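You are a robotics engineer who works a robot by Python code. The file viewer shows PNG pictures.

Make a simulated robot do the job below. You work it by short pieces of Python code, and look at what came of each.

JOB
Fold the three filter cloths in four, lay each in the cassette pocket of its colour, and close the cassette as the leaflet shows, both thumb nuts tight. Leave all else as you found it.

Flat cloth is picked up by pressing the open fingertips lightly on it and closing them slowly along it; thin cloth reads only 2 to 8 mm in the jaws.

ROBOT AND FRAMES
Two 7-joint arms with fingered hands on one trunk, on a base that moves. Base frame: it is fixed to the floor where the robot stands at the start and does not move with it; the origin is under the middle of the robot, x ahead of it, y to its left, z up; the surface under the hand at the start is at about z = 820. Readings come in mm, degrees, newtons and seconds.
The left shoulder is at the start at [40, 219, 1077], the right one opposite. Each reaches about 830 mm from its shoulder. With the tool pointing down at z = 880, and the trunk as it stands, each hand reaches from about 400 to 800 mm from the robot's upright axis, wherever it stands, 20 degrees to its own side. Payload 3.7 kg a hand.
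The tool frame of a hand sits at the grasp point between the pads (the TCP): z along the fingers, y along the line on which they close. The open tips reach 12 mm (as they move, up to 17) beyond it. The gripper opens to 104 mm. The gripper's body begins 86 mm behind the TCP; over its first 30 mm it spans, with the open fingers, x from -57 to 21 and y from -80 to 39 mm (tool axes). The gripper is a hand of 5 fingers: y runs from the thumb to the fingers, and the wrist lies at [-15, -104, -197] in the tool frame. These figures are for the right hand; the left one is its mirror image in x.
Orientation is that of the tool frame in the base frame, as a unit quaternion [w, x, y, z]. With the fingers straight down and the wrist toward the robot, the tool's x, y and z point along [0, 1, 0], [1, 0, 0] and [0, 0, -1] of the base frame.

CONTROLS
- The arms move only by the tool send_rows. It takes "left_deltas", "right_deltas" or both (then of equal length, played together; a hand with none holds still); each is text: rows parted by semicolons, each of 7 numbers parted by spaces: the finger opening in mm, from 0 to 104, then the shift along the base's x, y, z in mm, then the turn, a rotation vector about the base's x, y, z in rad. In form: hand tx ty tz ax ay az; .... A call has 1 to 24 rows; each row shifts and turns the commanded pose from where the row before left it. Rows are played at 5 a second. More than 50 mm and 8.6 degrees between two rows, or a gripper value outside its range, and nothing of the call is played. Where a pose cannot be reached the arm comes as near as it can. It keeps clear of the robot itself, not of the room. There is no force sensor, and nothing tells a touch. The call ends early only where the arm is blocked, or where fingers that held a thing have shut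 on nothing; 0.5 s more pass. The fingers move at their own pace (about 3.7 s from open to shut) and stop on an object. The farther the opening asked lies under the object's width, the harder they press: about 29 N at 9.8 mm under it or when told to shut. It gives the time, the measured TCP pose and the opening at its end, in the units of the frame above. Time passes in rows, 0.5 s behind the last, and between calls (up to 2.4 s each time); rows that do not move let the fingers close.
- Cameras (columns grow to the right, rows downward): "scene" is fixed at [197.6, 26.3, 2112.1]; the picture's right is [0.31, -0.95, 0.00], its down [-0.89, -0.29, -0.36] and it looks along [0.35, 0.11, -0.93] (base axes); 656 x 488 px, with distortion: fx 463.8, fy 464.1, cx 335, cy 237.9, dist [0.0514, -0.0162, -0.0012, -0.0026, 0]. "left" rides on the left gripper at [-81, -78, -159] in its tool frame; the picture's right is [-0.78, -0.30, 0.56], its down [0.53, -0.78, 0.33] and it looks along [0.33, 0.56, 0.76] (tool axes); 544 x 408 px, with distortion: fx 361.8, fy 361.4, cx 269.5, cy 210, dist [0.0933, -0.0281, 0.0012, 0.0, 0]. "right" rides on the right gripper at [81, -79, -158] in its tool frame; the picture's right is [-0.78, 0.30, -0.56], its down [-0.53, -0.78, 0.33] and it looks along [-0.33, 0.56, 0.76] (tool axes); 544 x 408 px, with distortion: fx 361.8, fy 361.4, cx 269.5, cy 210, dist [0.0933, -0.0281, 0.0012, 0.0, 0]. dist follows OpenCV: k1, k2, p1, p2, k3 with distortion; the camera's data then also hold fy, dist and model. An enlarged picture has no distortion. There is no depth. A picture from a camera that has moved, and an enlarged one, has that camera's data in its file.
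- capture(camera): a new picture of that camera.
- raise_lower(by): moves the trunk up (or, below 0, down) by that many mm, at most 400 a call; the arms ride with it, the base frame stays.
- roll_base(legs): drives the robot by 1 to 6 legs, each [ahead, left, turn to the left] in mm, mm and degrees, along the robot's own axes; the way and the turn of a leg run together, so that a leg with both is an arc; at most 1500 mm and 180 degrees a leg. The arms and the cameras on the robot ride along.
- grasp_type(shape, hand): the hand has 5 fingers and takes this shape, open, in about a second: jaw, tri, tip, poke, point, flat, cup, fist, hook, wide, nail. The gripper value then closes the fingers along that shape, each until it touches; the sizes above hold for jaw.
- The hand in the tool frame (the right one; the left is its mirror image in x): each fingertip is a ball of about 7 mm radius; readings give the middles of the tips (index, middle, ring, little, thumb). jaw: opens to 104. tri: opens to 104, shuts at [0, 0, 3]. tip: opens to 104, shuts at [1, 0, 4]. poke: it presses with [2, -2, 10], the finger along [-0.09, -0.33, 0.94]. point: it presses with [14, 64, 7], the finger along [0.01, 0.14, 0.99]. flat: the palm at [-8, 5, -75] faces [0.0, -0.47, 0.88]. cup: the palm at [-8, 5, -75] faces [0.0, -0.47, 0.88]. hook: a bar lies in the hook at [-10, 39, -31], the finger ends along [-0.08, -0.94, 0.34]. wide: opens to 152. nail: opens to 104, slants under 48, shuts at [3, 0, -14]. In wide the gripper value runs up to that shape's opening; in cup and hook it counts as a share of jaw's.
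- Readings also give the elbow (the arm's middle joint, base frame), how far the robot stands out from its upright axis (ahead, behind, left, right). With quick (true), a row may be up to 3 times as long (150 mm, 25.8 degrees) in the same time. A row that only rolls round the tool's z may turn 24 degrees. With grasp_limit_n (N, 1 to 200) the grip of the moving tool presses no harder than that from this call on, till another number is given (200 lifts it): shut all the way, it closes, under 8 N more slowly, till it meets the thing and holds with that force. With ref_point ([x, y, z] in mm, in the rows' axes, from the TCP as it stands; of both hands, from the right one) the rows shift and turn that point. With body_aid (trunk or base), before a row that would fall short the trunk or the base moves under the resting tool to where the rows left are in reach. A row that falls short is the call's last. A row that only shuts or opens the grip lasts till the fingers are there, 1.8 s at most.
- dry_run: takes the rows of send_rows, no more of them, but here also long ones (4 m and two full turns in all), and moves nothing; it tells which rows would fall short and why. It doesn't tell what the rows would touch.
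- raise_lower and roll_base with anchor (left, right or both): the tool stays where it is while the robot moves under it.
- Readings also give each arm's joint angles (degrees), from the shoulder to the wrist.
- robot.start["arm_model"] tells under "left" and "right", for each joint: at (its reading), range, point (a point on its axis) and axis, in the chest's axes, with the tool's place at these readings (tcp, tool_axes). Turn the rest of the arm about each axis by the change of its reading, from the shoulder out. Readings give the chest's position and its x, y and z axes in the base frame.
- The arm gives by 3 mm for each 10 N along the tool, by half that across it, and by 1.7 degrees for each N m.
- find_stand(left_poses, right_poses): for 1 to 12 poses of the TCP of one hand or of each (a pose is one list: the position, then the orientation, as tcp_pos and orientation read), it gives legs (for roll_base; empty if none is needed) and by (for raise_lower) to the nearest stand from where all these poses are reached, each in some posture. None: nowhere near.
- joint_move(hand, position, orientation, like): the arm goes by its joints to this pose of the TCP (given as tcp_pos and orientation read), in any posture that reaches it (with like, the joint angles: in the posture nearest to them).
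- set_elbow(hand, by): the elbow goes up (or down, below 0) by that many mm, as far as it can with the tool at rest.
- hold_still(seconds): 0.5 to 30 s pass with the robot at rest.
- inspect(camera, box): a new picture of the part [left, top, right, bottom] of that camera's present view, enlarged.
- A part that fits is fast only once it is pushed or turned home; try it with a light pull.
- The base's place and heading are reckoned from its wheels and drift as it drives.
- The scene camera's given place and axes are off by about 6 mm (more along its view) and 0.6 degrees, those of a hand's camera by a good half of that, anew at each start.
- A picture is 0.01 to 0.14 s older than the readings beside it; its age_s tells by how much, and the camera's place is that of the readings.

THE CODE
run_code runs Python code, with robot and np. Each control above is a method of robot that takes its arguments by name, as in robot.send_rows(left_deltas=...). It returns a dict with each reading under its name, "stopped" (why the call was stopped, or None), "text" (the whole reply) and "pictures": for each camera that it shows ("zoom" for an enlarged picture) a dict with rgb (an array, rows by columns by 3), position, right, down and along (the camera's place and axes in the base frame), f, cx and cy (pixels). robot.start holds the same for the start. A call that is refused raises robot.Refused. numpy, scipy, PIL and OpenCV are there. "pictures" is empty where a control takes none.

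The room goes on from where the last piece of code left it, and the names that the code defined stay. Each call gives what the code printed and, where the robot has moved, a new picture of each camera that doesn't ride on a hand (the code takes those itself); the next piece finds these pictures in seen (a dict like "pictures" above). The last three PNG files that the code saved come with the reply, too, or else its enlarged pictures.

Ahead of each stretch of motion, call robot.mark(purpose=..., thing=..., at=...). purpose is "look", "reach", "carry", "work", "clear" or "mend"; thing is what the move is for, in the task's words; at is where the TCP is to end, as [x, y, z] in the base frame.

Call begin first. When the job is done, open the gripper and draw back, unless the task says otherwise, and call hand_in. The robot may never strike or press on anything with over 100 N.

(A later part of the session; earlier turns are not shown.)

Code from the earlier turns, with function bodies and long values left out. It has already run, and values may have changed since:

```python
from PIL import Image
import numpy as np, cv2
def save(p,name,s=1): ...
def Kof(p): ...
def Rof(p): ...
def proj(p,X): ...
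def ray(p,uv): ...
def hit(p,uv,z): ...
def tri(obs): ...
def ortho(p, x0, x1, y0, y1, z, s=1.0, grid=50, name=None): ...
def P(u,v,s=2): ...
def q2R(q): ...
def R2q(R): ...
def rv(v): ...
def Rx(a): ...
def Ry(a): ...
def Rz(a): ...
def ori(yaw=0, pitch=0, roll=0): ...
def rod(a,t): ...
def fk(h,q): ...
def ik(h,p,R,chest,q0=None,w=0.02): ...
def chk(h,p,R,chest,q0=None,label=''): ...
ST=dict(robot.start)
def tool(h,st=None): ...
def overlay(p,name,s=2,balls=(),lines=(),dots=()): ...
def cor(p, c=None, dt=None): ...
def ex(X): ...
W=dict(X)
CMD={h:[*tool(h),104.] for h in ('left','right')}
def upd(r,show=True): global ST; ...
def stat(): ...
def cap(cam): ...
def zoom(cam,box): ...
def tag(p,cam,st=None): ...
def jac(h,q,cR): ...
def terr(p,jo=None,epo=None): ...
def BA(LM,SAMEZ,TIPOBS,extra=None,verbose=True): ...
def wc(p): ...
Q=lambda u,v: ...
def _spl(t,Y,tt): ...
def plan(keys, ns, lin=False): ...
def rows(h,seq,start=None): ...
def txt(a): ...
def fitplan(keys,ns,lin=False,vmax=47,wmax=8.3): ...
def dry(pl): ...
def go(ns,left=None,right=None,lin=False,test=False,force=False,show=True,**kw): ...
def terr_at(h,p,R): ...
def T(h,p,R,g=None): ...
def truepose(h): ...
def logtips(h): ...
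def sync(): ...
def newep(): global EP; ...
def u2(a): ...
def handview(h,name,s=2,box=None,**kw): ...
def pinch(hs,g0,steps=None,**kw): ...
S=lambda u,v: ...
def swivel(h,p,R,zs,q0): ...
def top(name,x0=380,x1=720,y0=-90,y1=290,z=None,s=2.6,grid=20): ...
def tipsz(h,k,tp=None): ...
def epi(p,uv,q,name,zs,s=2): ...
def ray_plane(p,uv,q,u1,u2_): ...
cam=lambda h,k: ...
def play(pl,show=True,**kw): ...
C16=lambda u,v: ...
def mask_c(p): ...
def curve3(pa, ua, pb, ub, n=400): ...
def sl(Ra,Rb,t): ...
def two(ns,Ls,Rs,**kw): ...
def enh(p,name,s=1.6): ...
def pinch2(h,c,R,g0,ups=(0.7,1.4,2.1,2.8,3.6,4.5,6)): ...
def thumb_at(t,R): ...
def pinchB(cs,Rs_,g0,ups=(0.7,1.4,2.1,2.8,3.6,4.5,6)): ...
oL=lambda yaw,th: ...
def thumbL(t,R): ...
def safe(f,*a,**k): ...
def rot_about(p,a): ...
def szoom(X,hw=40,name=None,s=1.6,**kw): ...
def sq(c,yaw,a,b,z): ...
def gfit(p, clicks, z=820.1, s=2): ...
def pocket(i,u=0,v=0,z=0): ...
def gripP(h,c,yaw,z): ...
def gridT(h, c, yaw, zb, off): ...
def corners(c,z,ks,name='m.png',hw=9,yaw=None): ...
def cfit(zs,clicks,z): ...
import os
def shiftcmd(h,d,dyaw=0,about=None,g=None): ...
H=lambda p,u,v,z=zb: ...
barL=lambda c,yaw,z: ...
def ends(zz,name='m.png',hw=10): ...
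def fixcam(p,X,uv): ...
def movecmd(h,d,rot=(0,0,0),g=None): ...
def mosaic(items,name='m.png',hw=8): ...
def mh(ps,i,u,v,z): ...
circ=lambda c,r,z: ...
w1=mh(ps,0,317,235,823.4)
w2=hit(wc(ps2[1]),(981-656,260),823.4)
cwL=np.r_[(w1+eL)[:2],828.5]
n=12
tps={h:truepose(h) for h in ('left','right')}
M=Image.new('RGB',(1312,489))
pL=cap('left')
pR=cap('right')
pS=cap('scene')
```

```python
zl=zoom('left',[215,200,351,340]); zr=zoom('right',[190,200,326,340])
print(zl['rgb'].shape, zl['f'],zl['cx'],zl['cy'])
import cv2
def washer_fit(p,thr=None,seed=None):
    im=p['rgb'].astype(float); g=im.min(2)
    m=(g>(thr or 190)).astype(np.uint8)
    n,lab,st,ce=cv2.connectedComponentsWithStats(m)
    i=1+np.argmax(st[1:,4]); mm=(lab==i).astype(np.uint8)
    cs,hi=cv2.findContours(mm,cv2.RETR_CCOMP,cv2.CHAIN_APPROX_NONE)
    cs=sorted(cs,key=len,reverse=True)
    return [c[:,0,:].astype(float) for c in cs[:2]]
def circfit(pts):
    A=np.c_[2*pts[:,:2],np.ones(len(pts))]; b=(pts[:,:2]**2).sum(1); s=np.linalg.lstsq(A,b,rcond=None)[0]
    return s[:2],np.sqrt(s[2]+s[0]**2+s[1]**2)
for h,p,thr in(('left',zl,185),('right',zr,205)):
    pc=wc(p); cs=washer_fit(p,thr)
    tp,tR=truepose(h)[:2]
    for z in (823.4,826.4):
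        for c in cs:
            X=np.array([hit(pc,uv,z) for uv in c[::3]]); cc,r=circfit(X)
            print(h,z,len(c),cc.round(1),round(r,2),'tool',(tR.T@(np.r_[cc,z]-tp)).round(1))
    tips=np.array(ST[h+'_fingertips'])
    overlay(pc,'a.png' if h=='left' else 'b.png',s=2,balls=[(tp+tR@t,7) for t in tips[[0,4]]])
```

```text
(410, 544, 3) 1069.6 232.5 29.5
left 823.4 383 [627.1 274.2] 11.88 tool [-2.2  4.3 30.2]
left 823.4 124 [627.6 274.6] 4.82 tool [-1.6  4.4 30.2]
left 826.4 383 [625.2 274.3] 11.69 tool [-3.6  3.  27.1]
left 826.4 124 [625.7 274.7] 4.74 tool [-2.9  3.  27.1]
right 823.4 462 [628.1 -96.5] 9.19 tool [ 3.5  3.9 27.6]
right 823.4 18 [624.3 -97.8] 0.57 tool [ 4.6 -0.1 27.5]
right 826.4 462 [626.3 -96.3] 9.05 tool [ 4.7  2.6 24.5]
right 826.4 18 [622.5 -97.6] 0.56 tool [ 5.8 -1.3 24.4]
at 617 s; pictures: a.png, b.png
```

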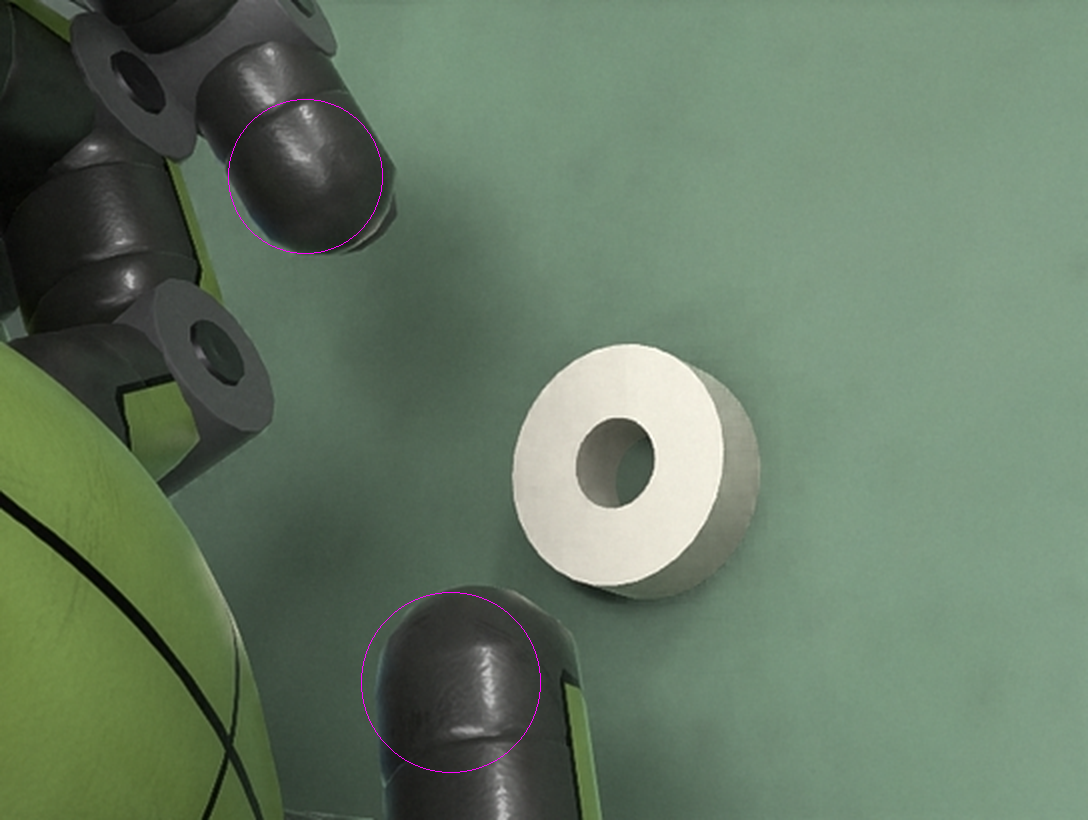

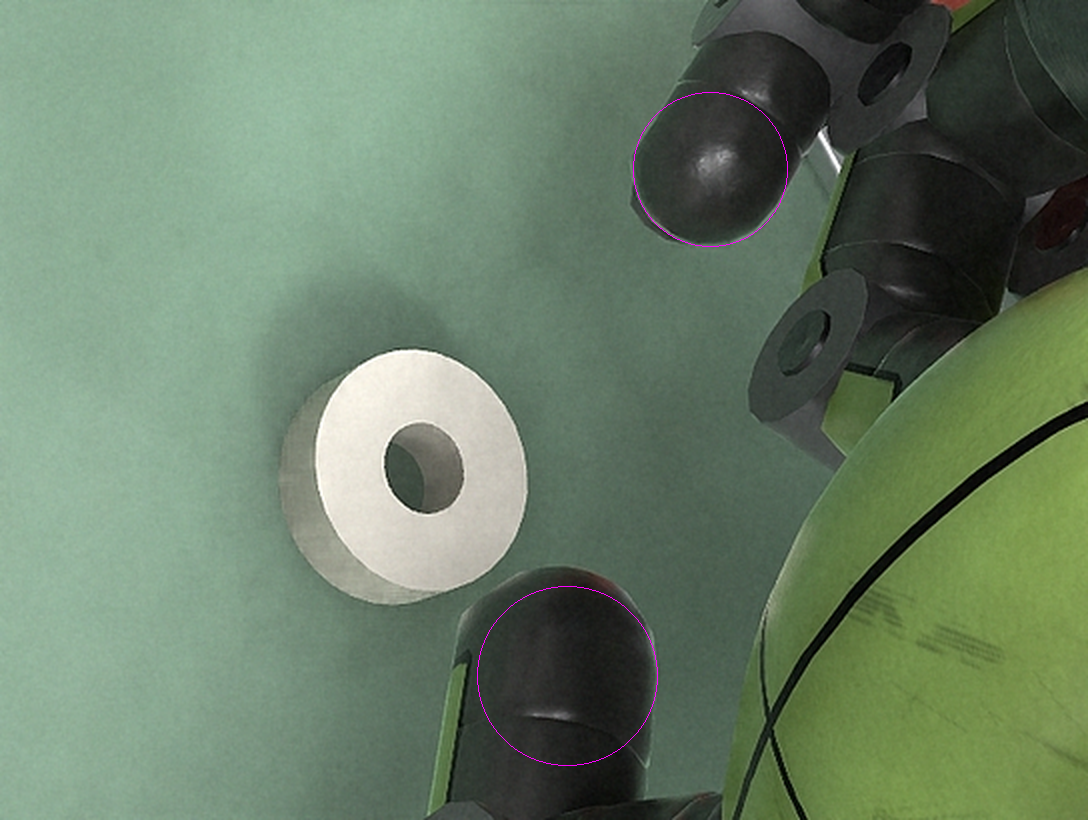

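```python
def edgefit(p,c0,r0,z,dr=1.6,n=72,sign=-1,skip=None):
    # radial edge search around a circle (world centre c0, radius r0 at height z)
    from scipy.ndimage import map_coordinates, gaussian_filter
    g=gaussian_filter(p['rgb'].astype(float).mean(2),0.7); pts=[]
    rs=np.linspace(r0-dr,r0+dr,41)
    for a in np.linspace(0,2*np.pi,n,endpoint=False):
        if skip and skip(np.degrees(a)): continue
        X=np.c_[c0[0]+rs*np.cos(a),c0[1]+rs*np.sin(a),np.full(len(rs),z)]
        uv=np.array(proj(p,X)); v=map_coordinates(g,[uv[:,1],uv[:,0]],order=1); d=sign*np.gradient(v)
        k=np.argmax(d)
        if 0<k<len(rs)-1: pts.append(X[k])
    pts=np.array(pts)
    for it in range(3):
        c,r=circfit(pts); e=np.abs(np.linalg.norm(pts[:,:2]-c,axis=1)-r); pts=pts[e<max(0.15,2*np.median(e)*1.5)]
    return c,r,len(pts)
res={}
for h,p,uv,zs in(('left',zl,(618/2,464/2),(823.4,826.4)),('right',zr,(421/2,470/2),(823.4,825))):
    pc=wc(p); tp,tR=truepose(h)[:2]
    for z in zs:
        c0=hit(pc,uv,z); c,r,n=edgefit(pc,c0,11.8,z); ci,ri,ni=edgefit(pc,c0,4.6,z,dr=1.2,sign=1)
        tips=np.array(ST[h+'_fingertips'])[[0,4]]; mid=tp+tR@tips.mean(0)
        print(h,z,c.round(2),round(r,2),n,ci.round(2),round(ri,2),'shift',(c-mid[:2]).round(1))
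```

```text
left 823.4 [627.62 274.61] 12.41 70 [627.64 274.62] 4.64 shift [ 4.9 -3.7]
left 826.4 [625.67 274.68] 12.2 70 [625.68 274.67] 4.57 shift [ 3.  -3.6]
right 823.4 [629.03 -99.33] 12.16 66 [629.05 -99.33] 4.59 shift [4.1 1.7]
right 825 [628.04 -99.21] 12.07 65 [628.06 -99.21] 4.54 shift [3.1 1.8]
at 617 s; pictures: none, as the robot has not moved
```

```python
robot.mark(purpose='reach',thing='washers',at=[628,275,812])
kl=[movecmd('left',(2.6,-3.6,-18)),movecmd('left',(2.6,-3.6,-37))]
kr=[movecmd('right',(3.7,1.8,-18)),movecmd('right',(3.7,1.8,-35.5))]
go([2,3],left=kl,right=kr,lin=True)
zl=zoom('left',[215,200,351,340]); zr=zoom('right',[190,200,326,340])
save(zl,'a.png',2); save(zr,'b.png',2)
print(truepose('left')[0],truepose('right')[0])
```

```text
left [631.1 277.6 817.1] err [0.3 0.4 0. ] [ 0.1  0.1 -0. ] w 34.7 q [73, 28, -89, 112, 48, -59, 44]
right [ 629.4 -104.2  812.1] err [ 0.1 -0.3  0.1] [-0.  -0.   0.2] w 34.4 q [94, 92, -112, 106, 101, -37, -27]
t 618.5 chest [201.3, 286.2, 1105.9] base [198.9, 283.1, 3.0]
[627.89379473 276.07694509 816.76662723] [ 630.52152    -100.21708671  815.47347961]
at 619 s; pictures: scene, a.png, b.png
```

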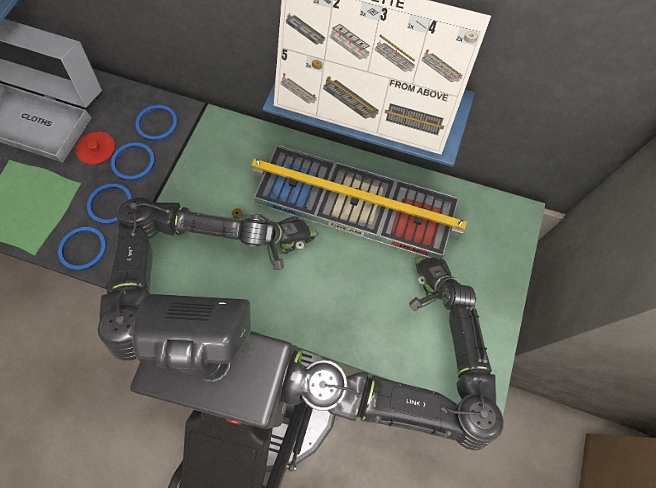

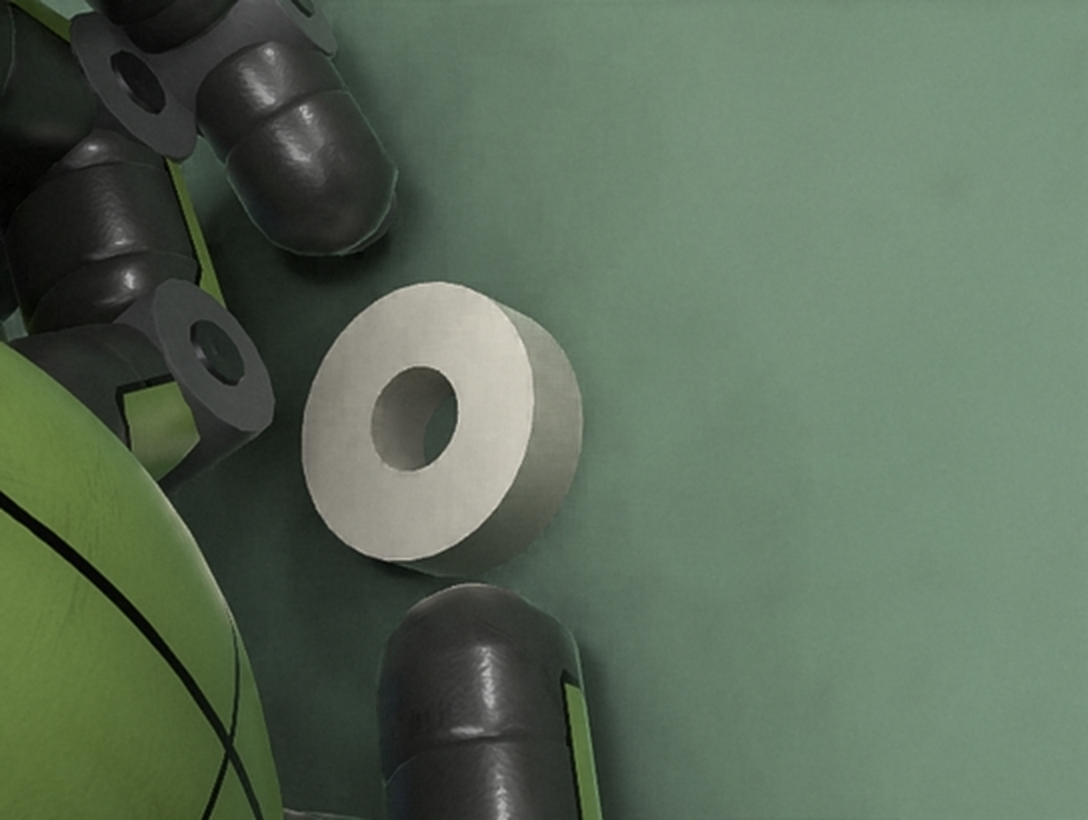

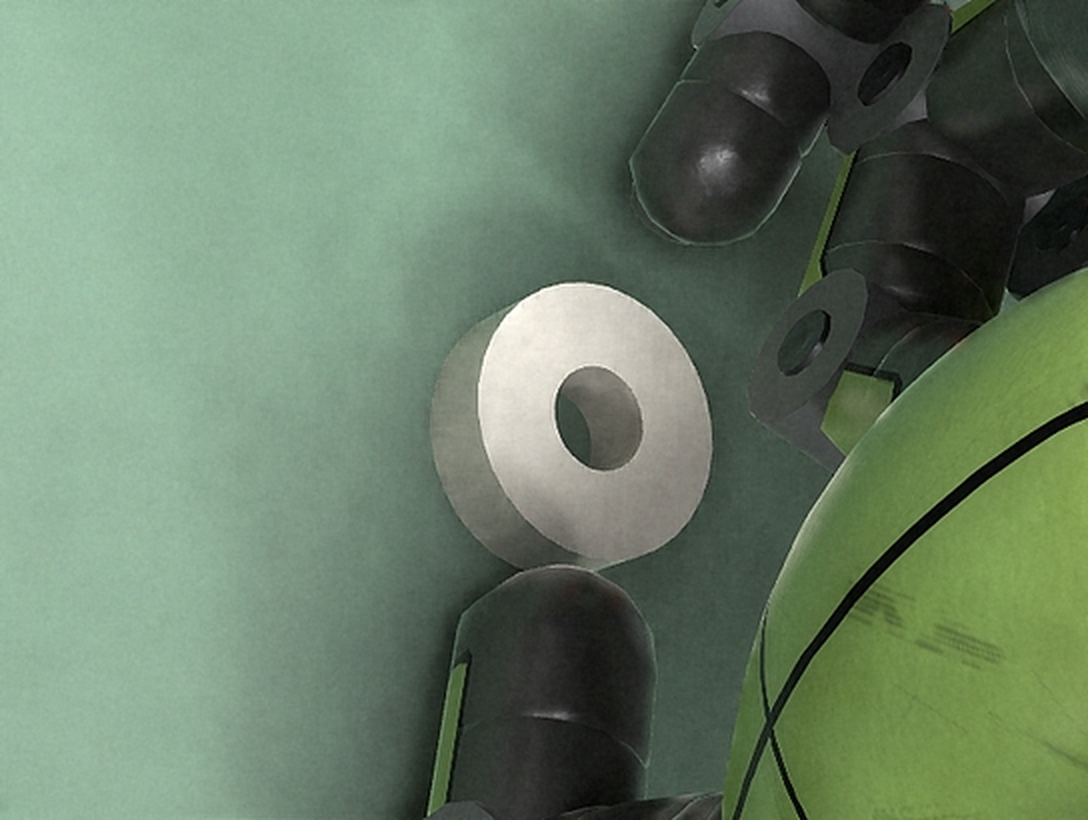

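```python
for h,p,uv,zs in(('left',zl,(416/2,420/2),(823.4,826.4,828)),('right',zr,(597/2,420/2),(823.4,825))):
    pc=wc(p); tp,tR=truepose(h)[:2]
    for z in zs:
        c0=hit(pc,uv,z); c,r,n=edgefit(pc,c0,12,z,dr=1.2); ci,ri,ni=edgefit(pc,c0,4.6,z,dr=1.2,sign=1)
        tips=np.array(ST[h+'_fingertips'])[[0,4]]; mid=tp+tR@tips.mean(0)
        print(h,z,c.round(2),round(r,2),n,ci.round(2),round(ri,2),'shift',(c-mid[:2]).round(1),'tool',(tR.T@(np.r_[c,z]-tp)).round(1))
    print([ (tp+tR@t).round(1) for t in tips])
```

```text
left 823.4 [627.76 274.38] 12.48 68 [627.75 274.35] 4.69 shift [ 2.1 -0.7] tool [-1.3  1.3 -6.6]
left 826.4 [625.37 274.38] 12.23 67 [625.36 274.36] 4.59 shift [-0.2 -0.7] tool [-3.  -0.4 -9.7]
left 828 [624.1  274.38] 12.09 68 [624.08 274.37] 4.54 shift [-1.5 -0.7] tool [ -3.8  -1.2 -11.3]
[array([642.7, 257.7, 831.8]), array([608.5, 292.5, 831.8])]
right 823.4 [629.07 -98.91] 12.2 67 [629.09 -98.88] 4.59 shift [0.1 0.4] tool [ 1.9 -0.2 -7.9]
right 825 [627.88 -98.74] 12.07 67 [627.9  -98.71] 4.54 shift [-1.1  0.6] tool [ 2.8 -1.1 -9.5]
[array([648.5, -84.7, 829.9]), array([ 609.5, -113.9,  830.4])]
at 619 s; pictures: none, as the robot has not moved
```

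```python
go([3],left=[movecmd('left',(-0.2,-0.7,-6.3))],right=[movecmd('right',(0.1,0.5,-7.2))],lin=True)
logtips('left'); logtips('right')
zl=zoom('left',[215,200,351,340]); zr=zoom('right',[190,200,326,340])
save(zl,'a.png',2); save(zr,'b.png',2)
print(truepose('left')[0],truepose('right')[0])
```

```text
left [630.1 276.7 814.2] err [-0.5  0.2  3.4] [ 0.1  0.1 -0. ] w 34.7 q [73, 27, -90, 112, 47, -59, 44]
right [ 629.1 -103.2  808.1] err [-0.3  0.2  3.3] [-0.1 -0.2  0.2] w 34.7 q [93, 91, -112, 106, 102, -36, -27]
t 619.6 chest [199.9, 286.9, 1105.9] base [198.9, 283.1, 3.0]
left nail 34.7 [[-2.6, 23.8, -14.5], [9.0, -3.2, -47.7], [24.7, -6.1, -55.2], [36.7, -7.3, -62.2], [-1.9, -25.0, -15.6]]
right nail 34.7 [[2.4, 24.0, -13.8], [-8.6, -4.6, -46.3], [-24.6, -7.4, -55.5], [-36.1, -7.5, -61.0], [0.8, -23.4, -16.3]]
[626.88828545 275.16792908 813.87491723] [630.26066101 -99.17021919 811.45979459]
at 620 s; pictures: scene, a.png, b.png
```

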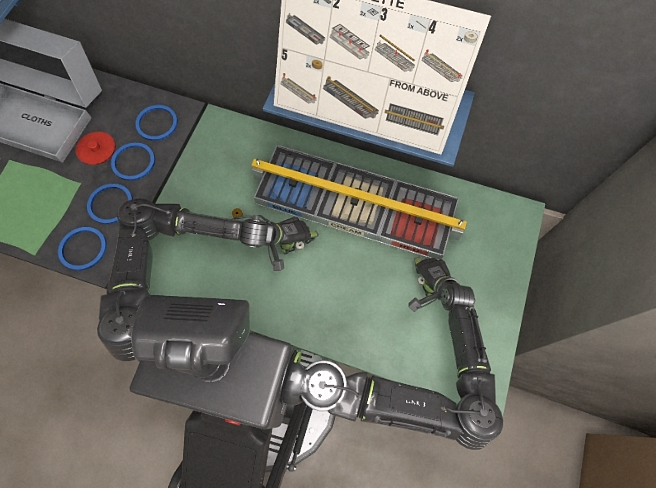

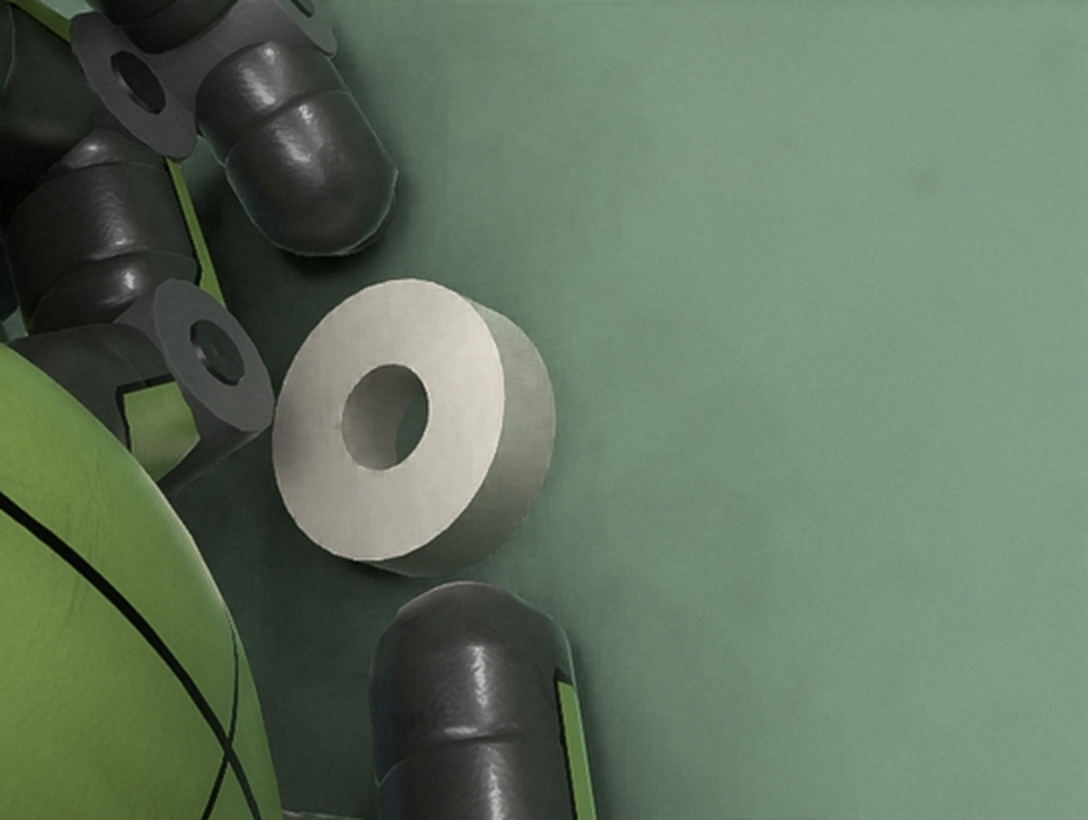

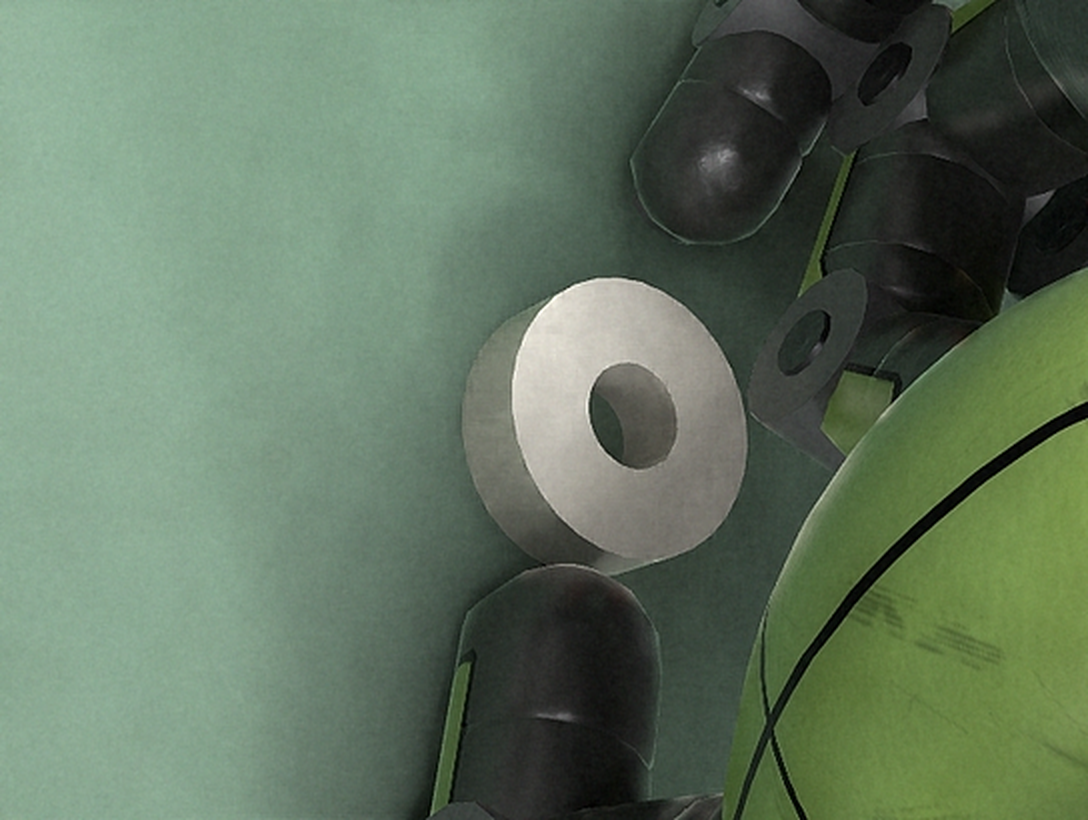

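```python
kl=movecmd('left',(0,0,2.4),g=0); kr=movecmd('right',(0,0,2.3),g=0)
play({'left':[kl]*3,'right':[kr]*3},grasp_limit_n=5)
logtips('left'); logtips('right')
zl=zoom('left',[215,200,351,340]); zr=zoom('right',[190,200,326,340])
save(zl,'a.png',2); save(zr,'b.png',2)
```

```text
left [630.7 276.7 814.5] err [0.1 0.2 1.3] [-0.   0.1 -0. ] w 19.2 q [73, 27, -89, 112, 47, -59, 44]
right [ 629.9 -103.   808.2] err [0.5 0.4 1.1] [-0.2 -0.   0.2] w 20.5 q [93, 91, -112, 106, 101, -36, -27]
t 620.6 chest [200.3, 286.4, 1105.8] base [198.9, 283.1, 3.0]
left nail 19.2 [[-3.1, 15.4, -13.8], [9.0, -3.2, -47.7], [24.7, -6.1, -55.2], [36.7, -7.3, -62.2], [-1.6, -19.7, -15.5]]
right nail 20.5 [[3.0, 14.3, -13.6], [-8.6, -4.6, -46.3], [-24.6, -7.4, -55.5], [-36.1, -7.5, -61.0], [2.2, -18.8, -15.7]]
at 621 s; pictures: scene, a.png, b.png
```

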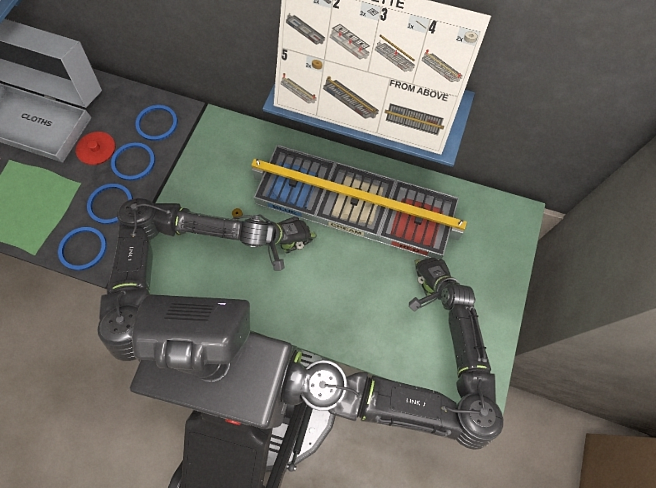

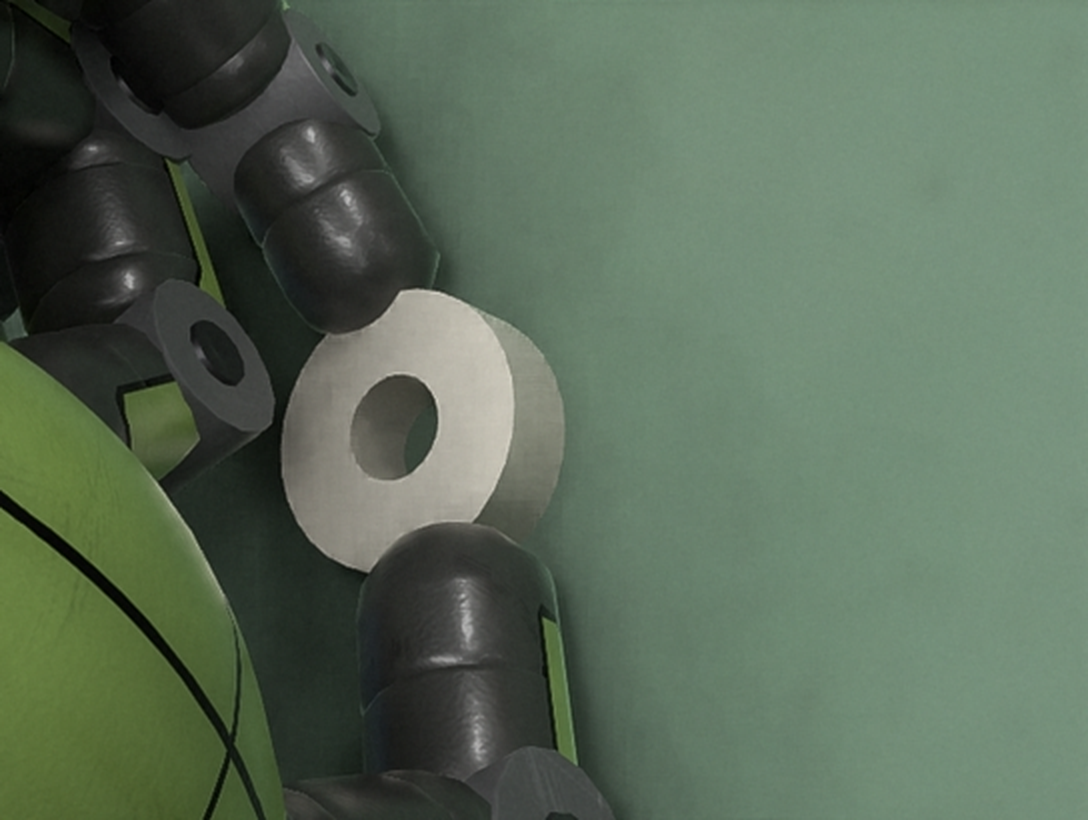

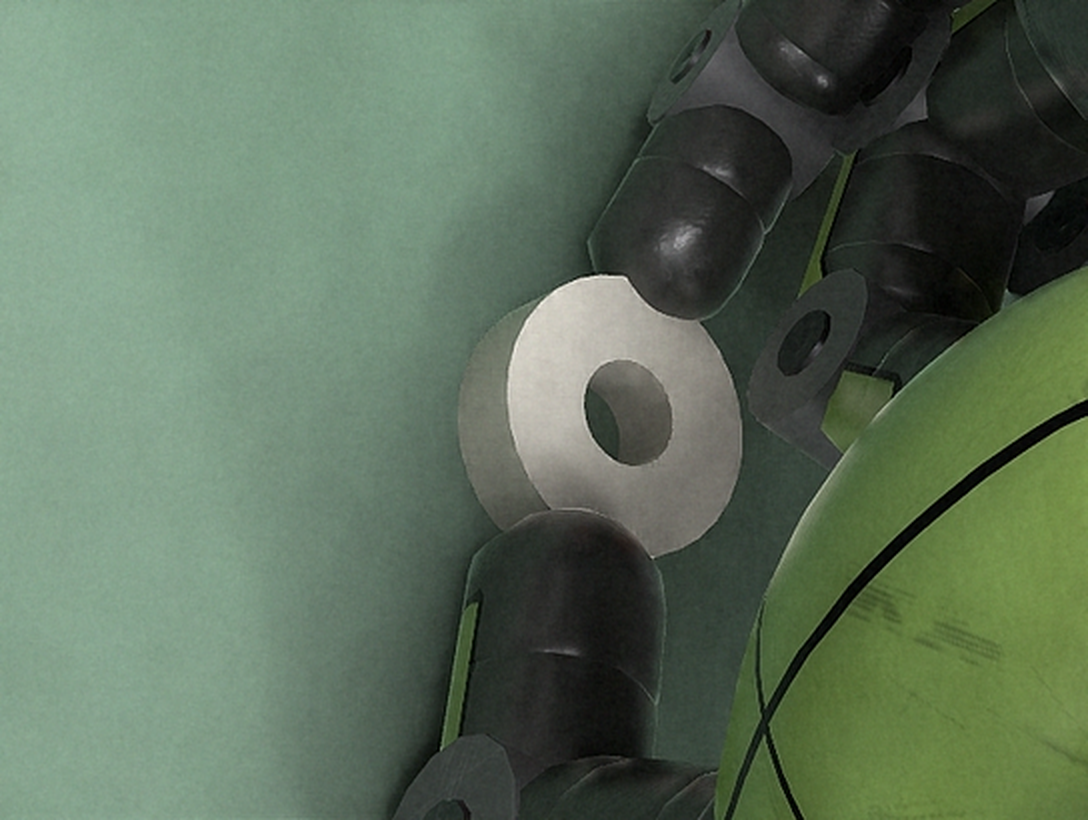

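```python
robot.mark(purpose='carry',thing='washers',at=[628,275,840])
safe(lambda: go([3],left=[movecmd('left',(0,0,24))],right=[movecmd('right',(0,0,24))],lin=True))
logtips('left'); logtips('right')
zl=zoom('left',[215,200,351,340]); zr=zoom('right',[190,200,326,340])
save(zl,'a.png',2); save(zr,'b.png',2)
```

```text
left [630.4 276.5 836.9] err [-0.2  0.  -0.3] [ 0.1  0.1 -0. ] w 17.7 q [75, 27, -88, 113, 50, -61, 44]
right [ 628.8 -103.7  831.4] err [-0.6 -0.3  0.3] [-0.  -0.   0.2] w 18.0 q [94, 93, -109, 107, 101, -40, -25]
t 622.2 chest [200.8, 286.1, 1105.8] base [198.9, 283.1, 3.0]
left nail 17.7 [[-3.4, 15.7, -13.7], [8.9, -3.7, -57.2], [25.6, -5.8, -64.6], [37.3, -6.6, -68.7], [-2.8, -17.8, -15.2]]
right nail 18.0 [[2.8, 15.6, -11.9], [-9.4, -2.9, -57.2], [-25.1, -5.9, -63.0], [-37.0, -6.8, -69.1], [3.1, -18.1, -15.0]]
at 622 s; pictures: scene, a.png, b.png
```

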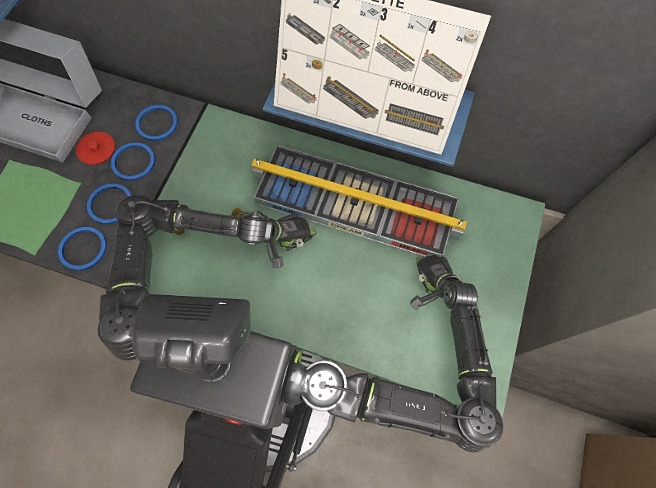

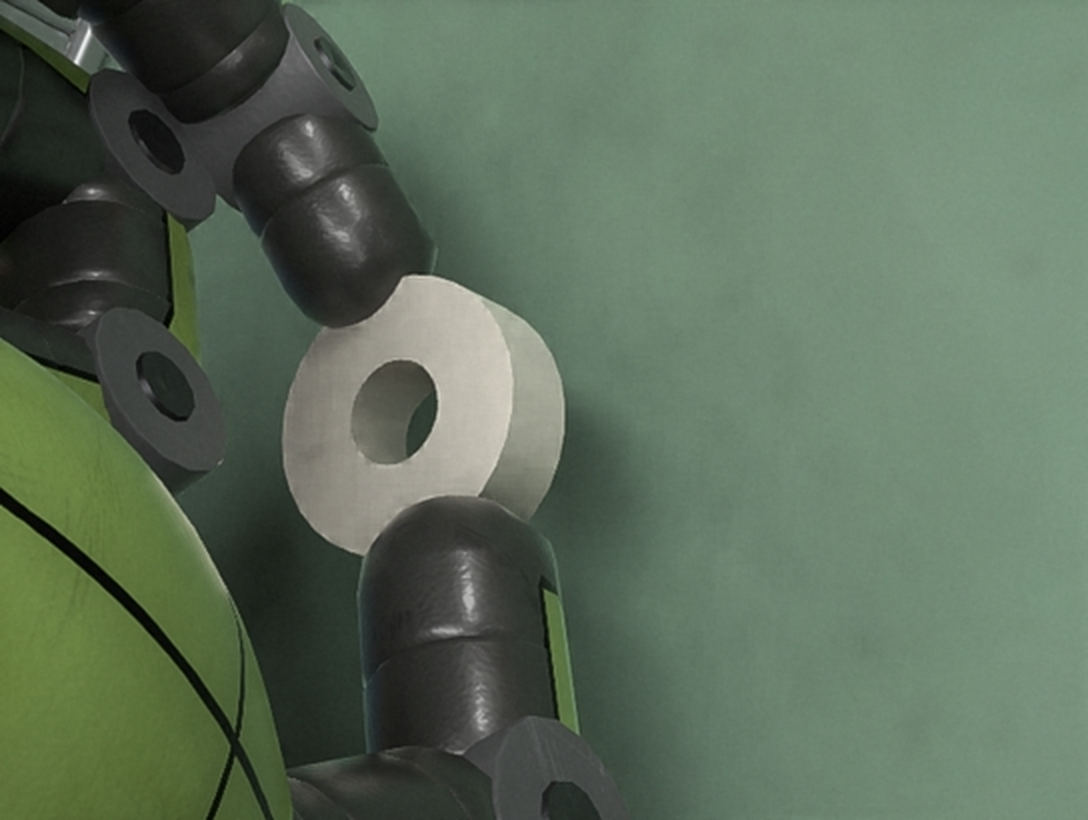

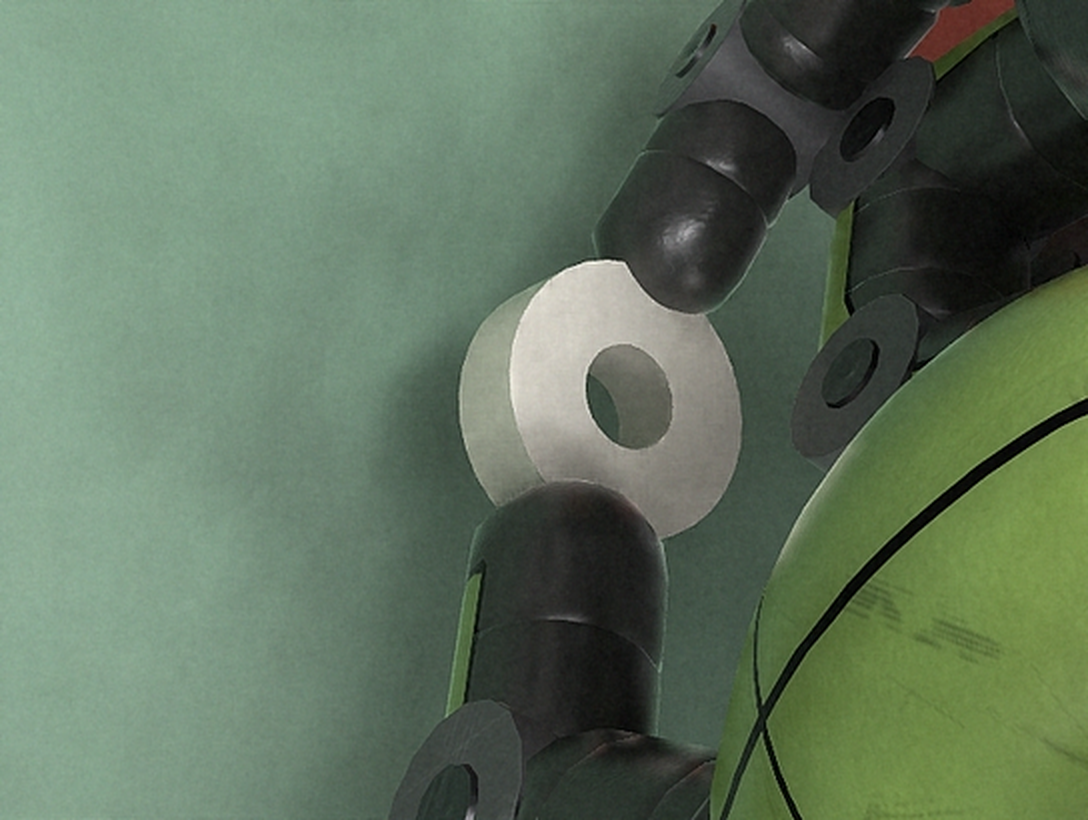

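```python
from scipy.optimize import least_squares
from scipy.ndimage import map_coordinates, gaussian_filter
def intool(h,p):
    # camera expressed in the tool frame
    pc=dict(wc(p)); tp,tR=truepose(h)[:2]
    pc['position']=tR.T@(np.array(pc['position'])-tp)
    for k in('right','down','along'): pc[k]=tR.T@np.array(pc[k])
    return pc
def ringpts(x,r,dz,ang):
    R=rv(np.array([x[3],x[4],0.]))
    return x[:3]+(np.c_[r*np.cos(ang),r*np.sin(ang),np.full(len(ang),dz)])@R.T
def fitring(pc,x0,rings,iters=4,win=5,fixz=None,draw=None):
    g=gaussian_filter(pc['rgb'].astype(float),(0.7,0.7,0)); x=np.array(x0,float)
    for it in range(iters):
        obs=[]
        for (r,dz,a0,a1) in rings:
            ang=np.radians(np.arange(a0,a1,5.))
            uv=np.array(proj(pc,ringpts(x,r,dz,ang))); uv2=np.array(proj(pc,ringpts(x,r,dz,ang+0.01)))
            t=uv2-uv; t/=np.linalg.norm(t,axis=1)[:,None]; nn=np.c_[t[:,1],-t[:,0]]
            w=win if it<2 else 2.5
            s=np.linspace(-w,w,int(w*8)+1)
            for a,u,n_ in zip(ang,uv,nn):
                q=u+s[:,None]*n_
                v=np.array([map_coordinates(g[:,:,c],[q[:,1],q[:,0]],order=1) for c in range(3)])
                d=np.linalg.norm(np.gradient(v,axis=1),axis=0); k=np.argmax(d)
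                if 0<k<len(s)-1 and d[k]>1.0: obs.append((r,dz,a,q[k],n_))
        def f(x):
            e=[ (np.array(proj(pc,ringpts(x,o[0],o[1],np.array([o[2]]))))[0]-o[3])@o[4] for o in obs]
            if fixz is not None: e.append((x[2]-fixz[0])/fixz[1])
            return np.array(e)
        sol=least_squares(f,x,loss='soft_l1',f_scale=0.4,x_scale=[1,1,1,.05,.05]); x=sol.x
    e=f(x)
    if draw: overlay(pc,draw,s=2,lines=[ringpts(x,r,dz,np.radians(np.arange(a0,a1+1,5.))) for (r,dz,a0,a1) in rings])
    return x,np.median(np.abs(e)),len(obs)
WH={}
for h,p,x0,rings,nm in(('left',zl,[-2.3,0,-12.3,0,0],[(12.2,0,0,360),(4.59,0,0,360),(12.2,8,130,240),(4.59,8,-20,70)],'a.png'),('right',zr,[2.6,0,-12,0,0],[(12.2,0,0,360),(4.59,0,0,360),(12.2,8,-60,50),(4.59,8,110,200)],'b.png')):
    pc=intool(h,p)
    uv={'left':(395/2,412/2),'right':(629/2,397/2)}[h]
    x0=np.r_[hit(pc,uv,-12.3),0,0]
    x,e,n=fitring(pc,x0,rings,draw=nm); WH[h]=x
    print(h,x0.round(1),x[:3].round(2),np.degrees(x[3:]).round(1),round(e,2),n)
```

```text
left [ -2.8  -0.4 -12.3   0.    0. ] [ -2.54  -0.17 -12.16] [2.7 0.1] 0.24 162
right [  2.    0.7 -12.3   0.    0. ] [  1.81   1.13 -11.78] [2.3 0.6] 0.24 171
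at 622 s; pictures: a.png, b.png
```

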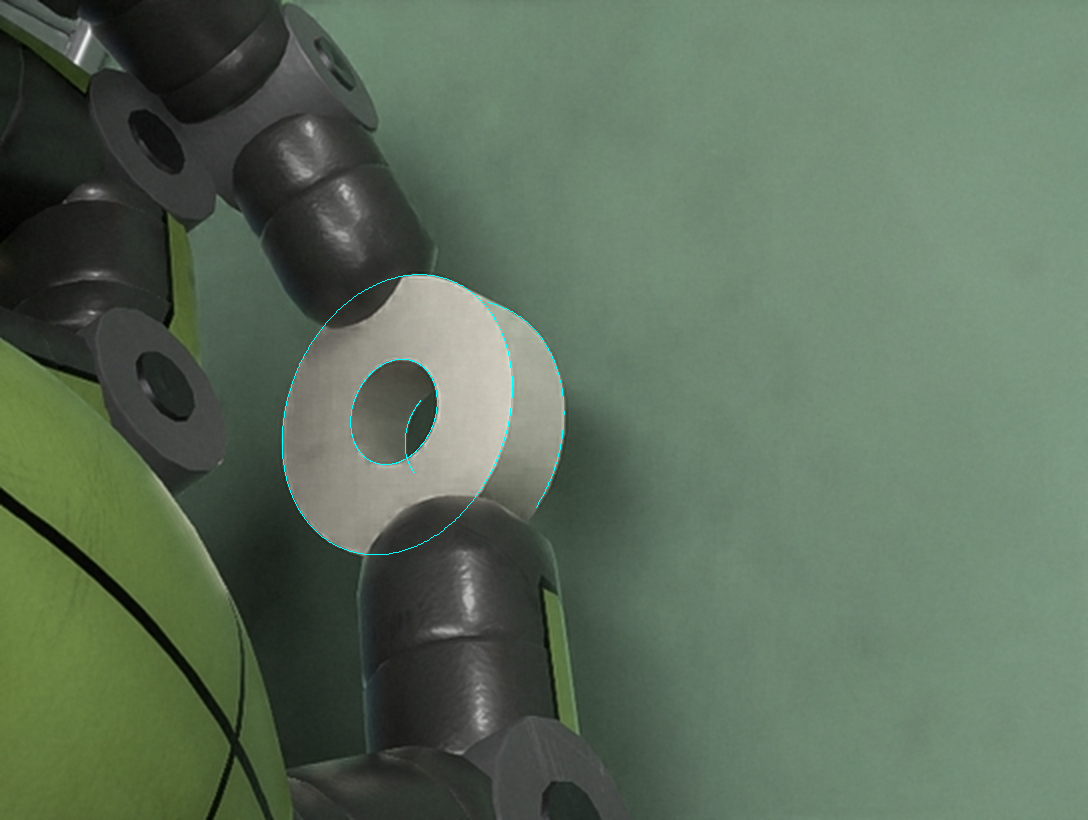

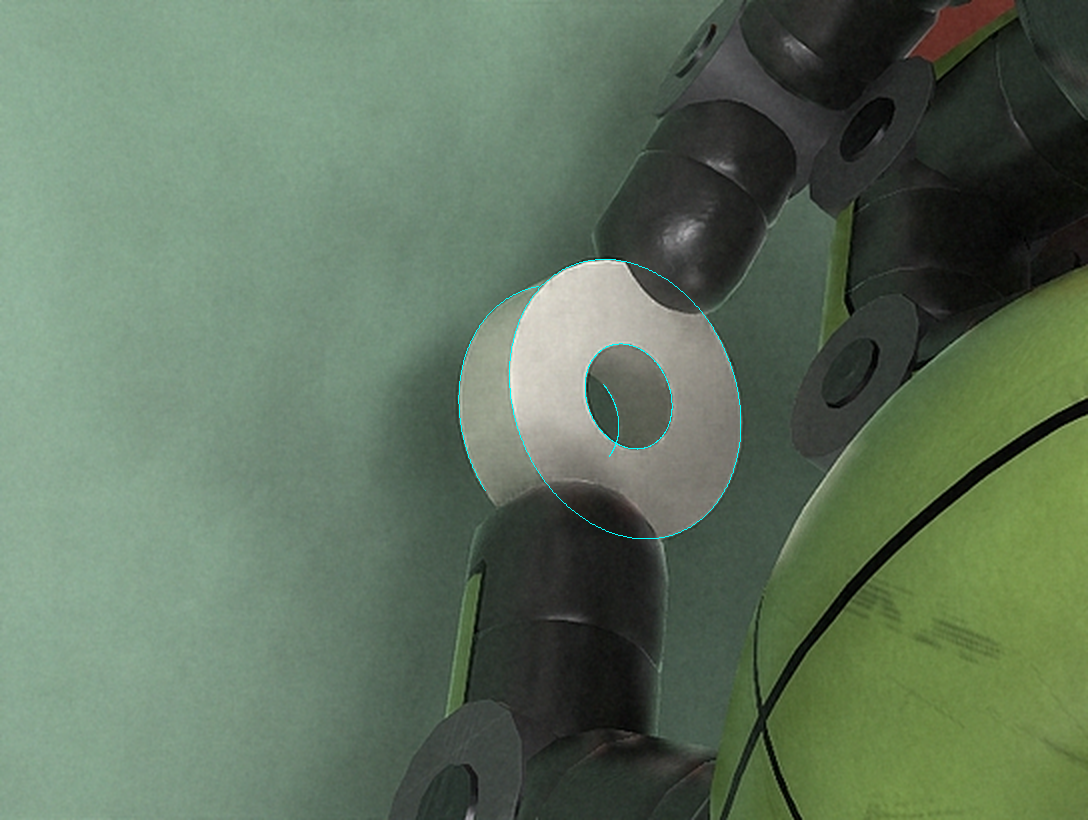

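```python
def heldpose(x,yaw,target,dz=8.0):
    # tool pose (true) that puts the held ring's bottom centre at target with its axis vertical
    Rr=rv(np.array([x[3],x[4],0.])); R=ori(yaw,0,0)@Rr.T
    b=x[:3]+Rr@np.array([0,0,dz])
    return np.array(target,float)-R@b,R
sL=np.array(W['sLt'],float); sR=np.array(W['sRt'],float)
pAl,RAl=heldpose(WH['left'],-45,sL+[3,2.3,3+72]); pAr,RAr=heldpose(WH['right'],40,sR+[0,0,72])
tl,Rl=truepose('left')[:2]; tr_,Rr_=truepose('right')[:2]
Ls=[(tl+[8,10,60],Rl,0),((tl+pAl)/2*[1,1,0]+[0,0,962],RAl,0),(pAl,RAl,0)]
Rs=[(tr_+[12,-4,60],Rr_,0),((tr_+pAr)/2*[1,1,0]+[0,0,962],RAr,0),(pAr,RAr,0)]
print(pAl,pAr)
robot.mark(purpose='carry',thing='washers',at=[float(v) for v in pAl])
two([4,5,6],Ls,Rs)
zlA=zoom('left',[240,225,376,327]); zrA=zoom('right',[168,225,304,327])
save(zlA,'a.png',2); save(zrA,'b.png',2)
logtips('left'); logtips('right')
```

```text
[812.56493241 471.32263619 984.33400748] [ 800.47802708 -157.71979762  981.7171264 ]
left [813.8 473.3 985.2] err [-0.6 -0.5  0.4] [ 0.2  0.2 -0.1] w 18.0 q [89, 36, -73, 70, 94, -66, -15]
right [ 799.6 -162.9  978.9] err [-0.5 -0.1  0.6] [-0.1 -0.1  0.1] w 18.3 q [102, 61, -96, 51, 120, -70, -50]
t 625.8 chest [202.4, 286.7, 1105.3] base [198.9, 283.1, 3.0]
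left nail 18.0 [[-3.0, 15.0, -13.5], [8.9, -3.7, -57.2], [25.7, -5.4, -63.8], [37.3, -6.6, -68.7], [-2.0, -17.9, -14.9]]
right nail 18.3 [[3.4, 16.3, -13.5], [-9.4, -2.9, -57.2], [-24.4, -4.7, -64.2], [-37.0, -6.8, -69.1], [1.2, -18.0, -15.1]]
at 626 s; pictures: scene, a.png, b.png
```

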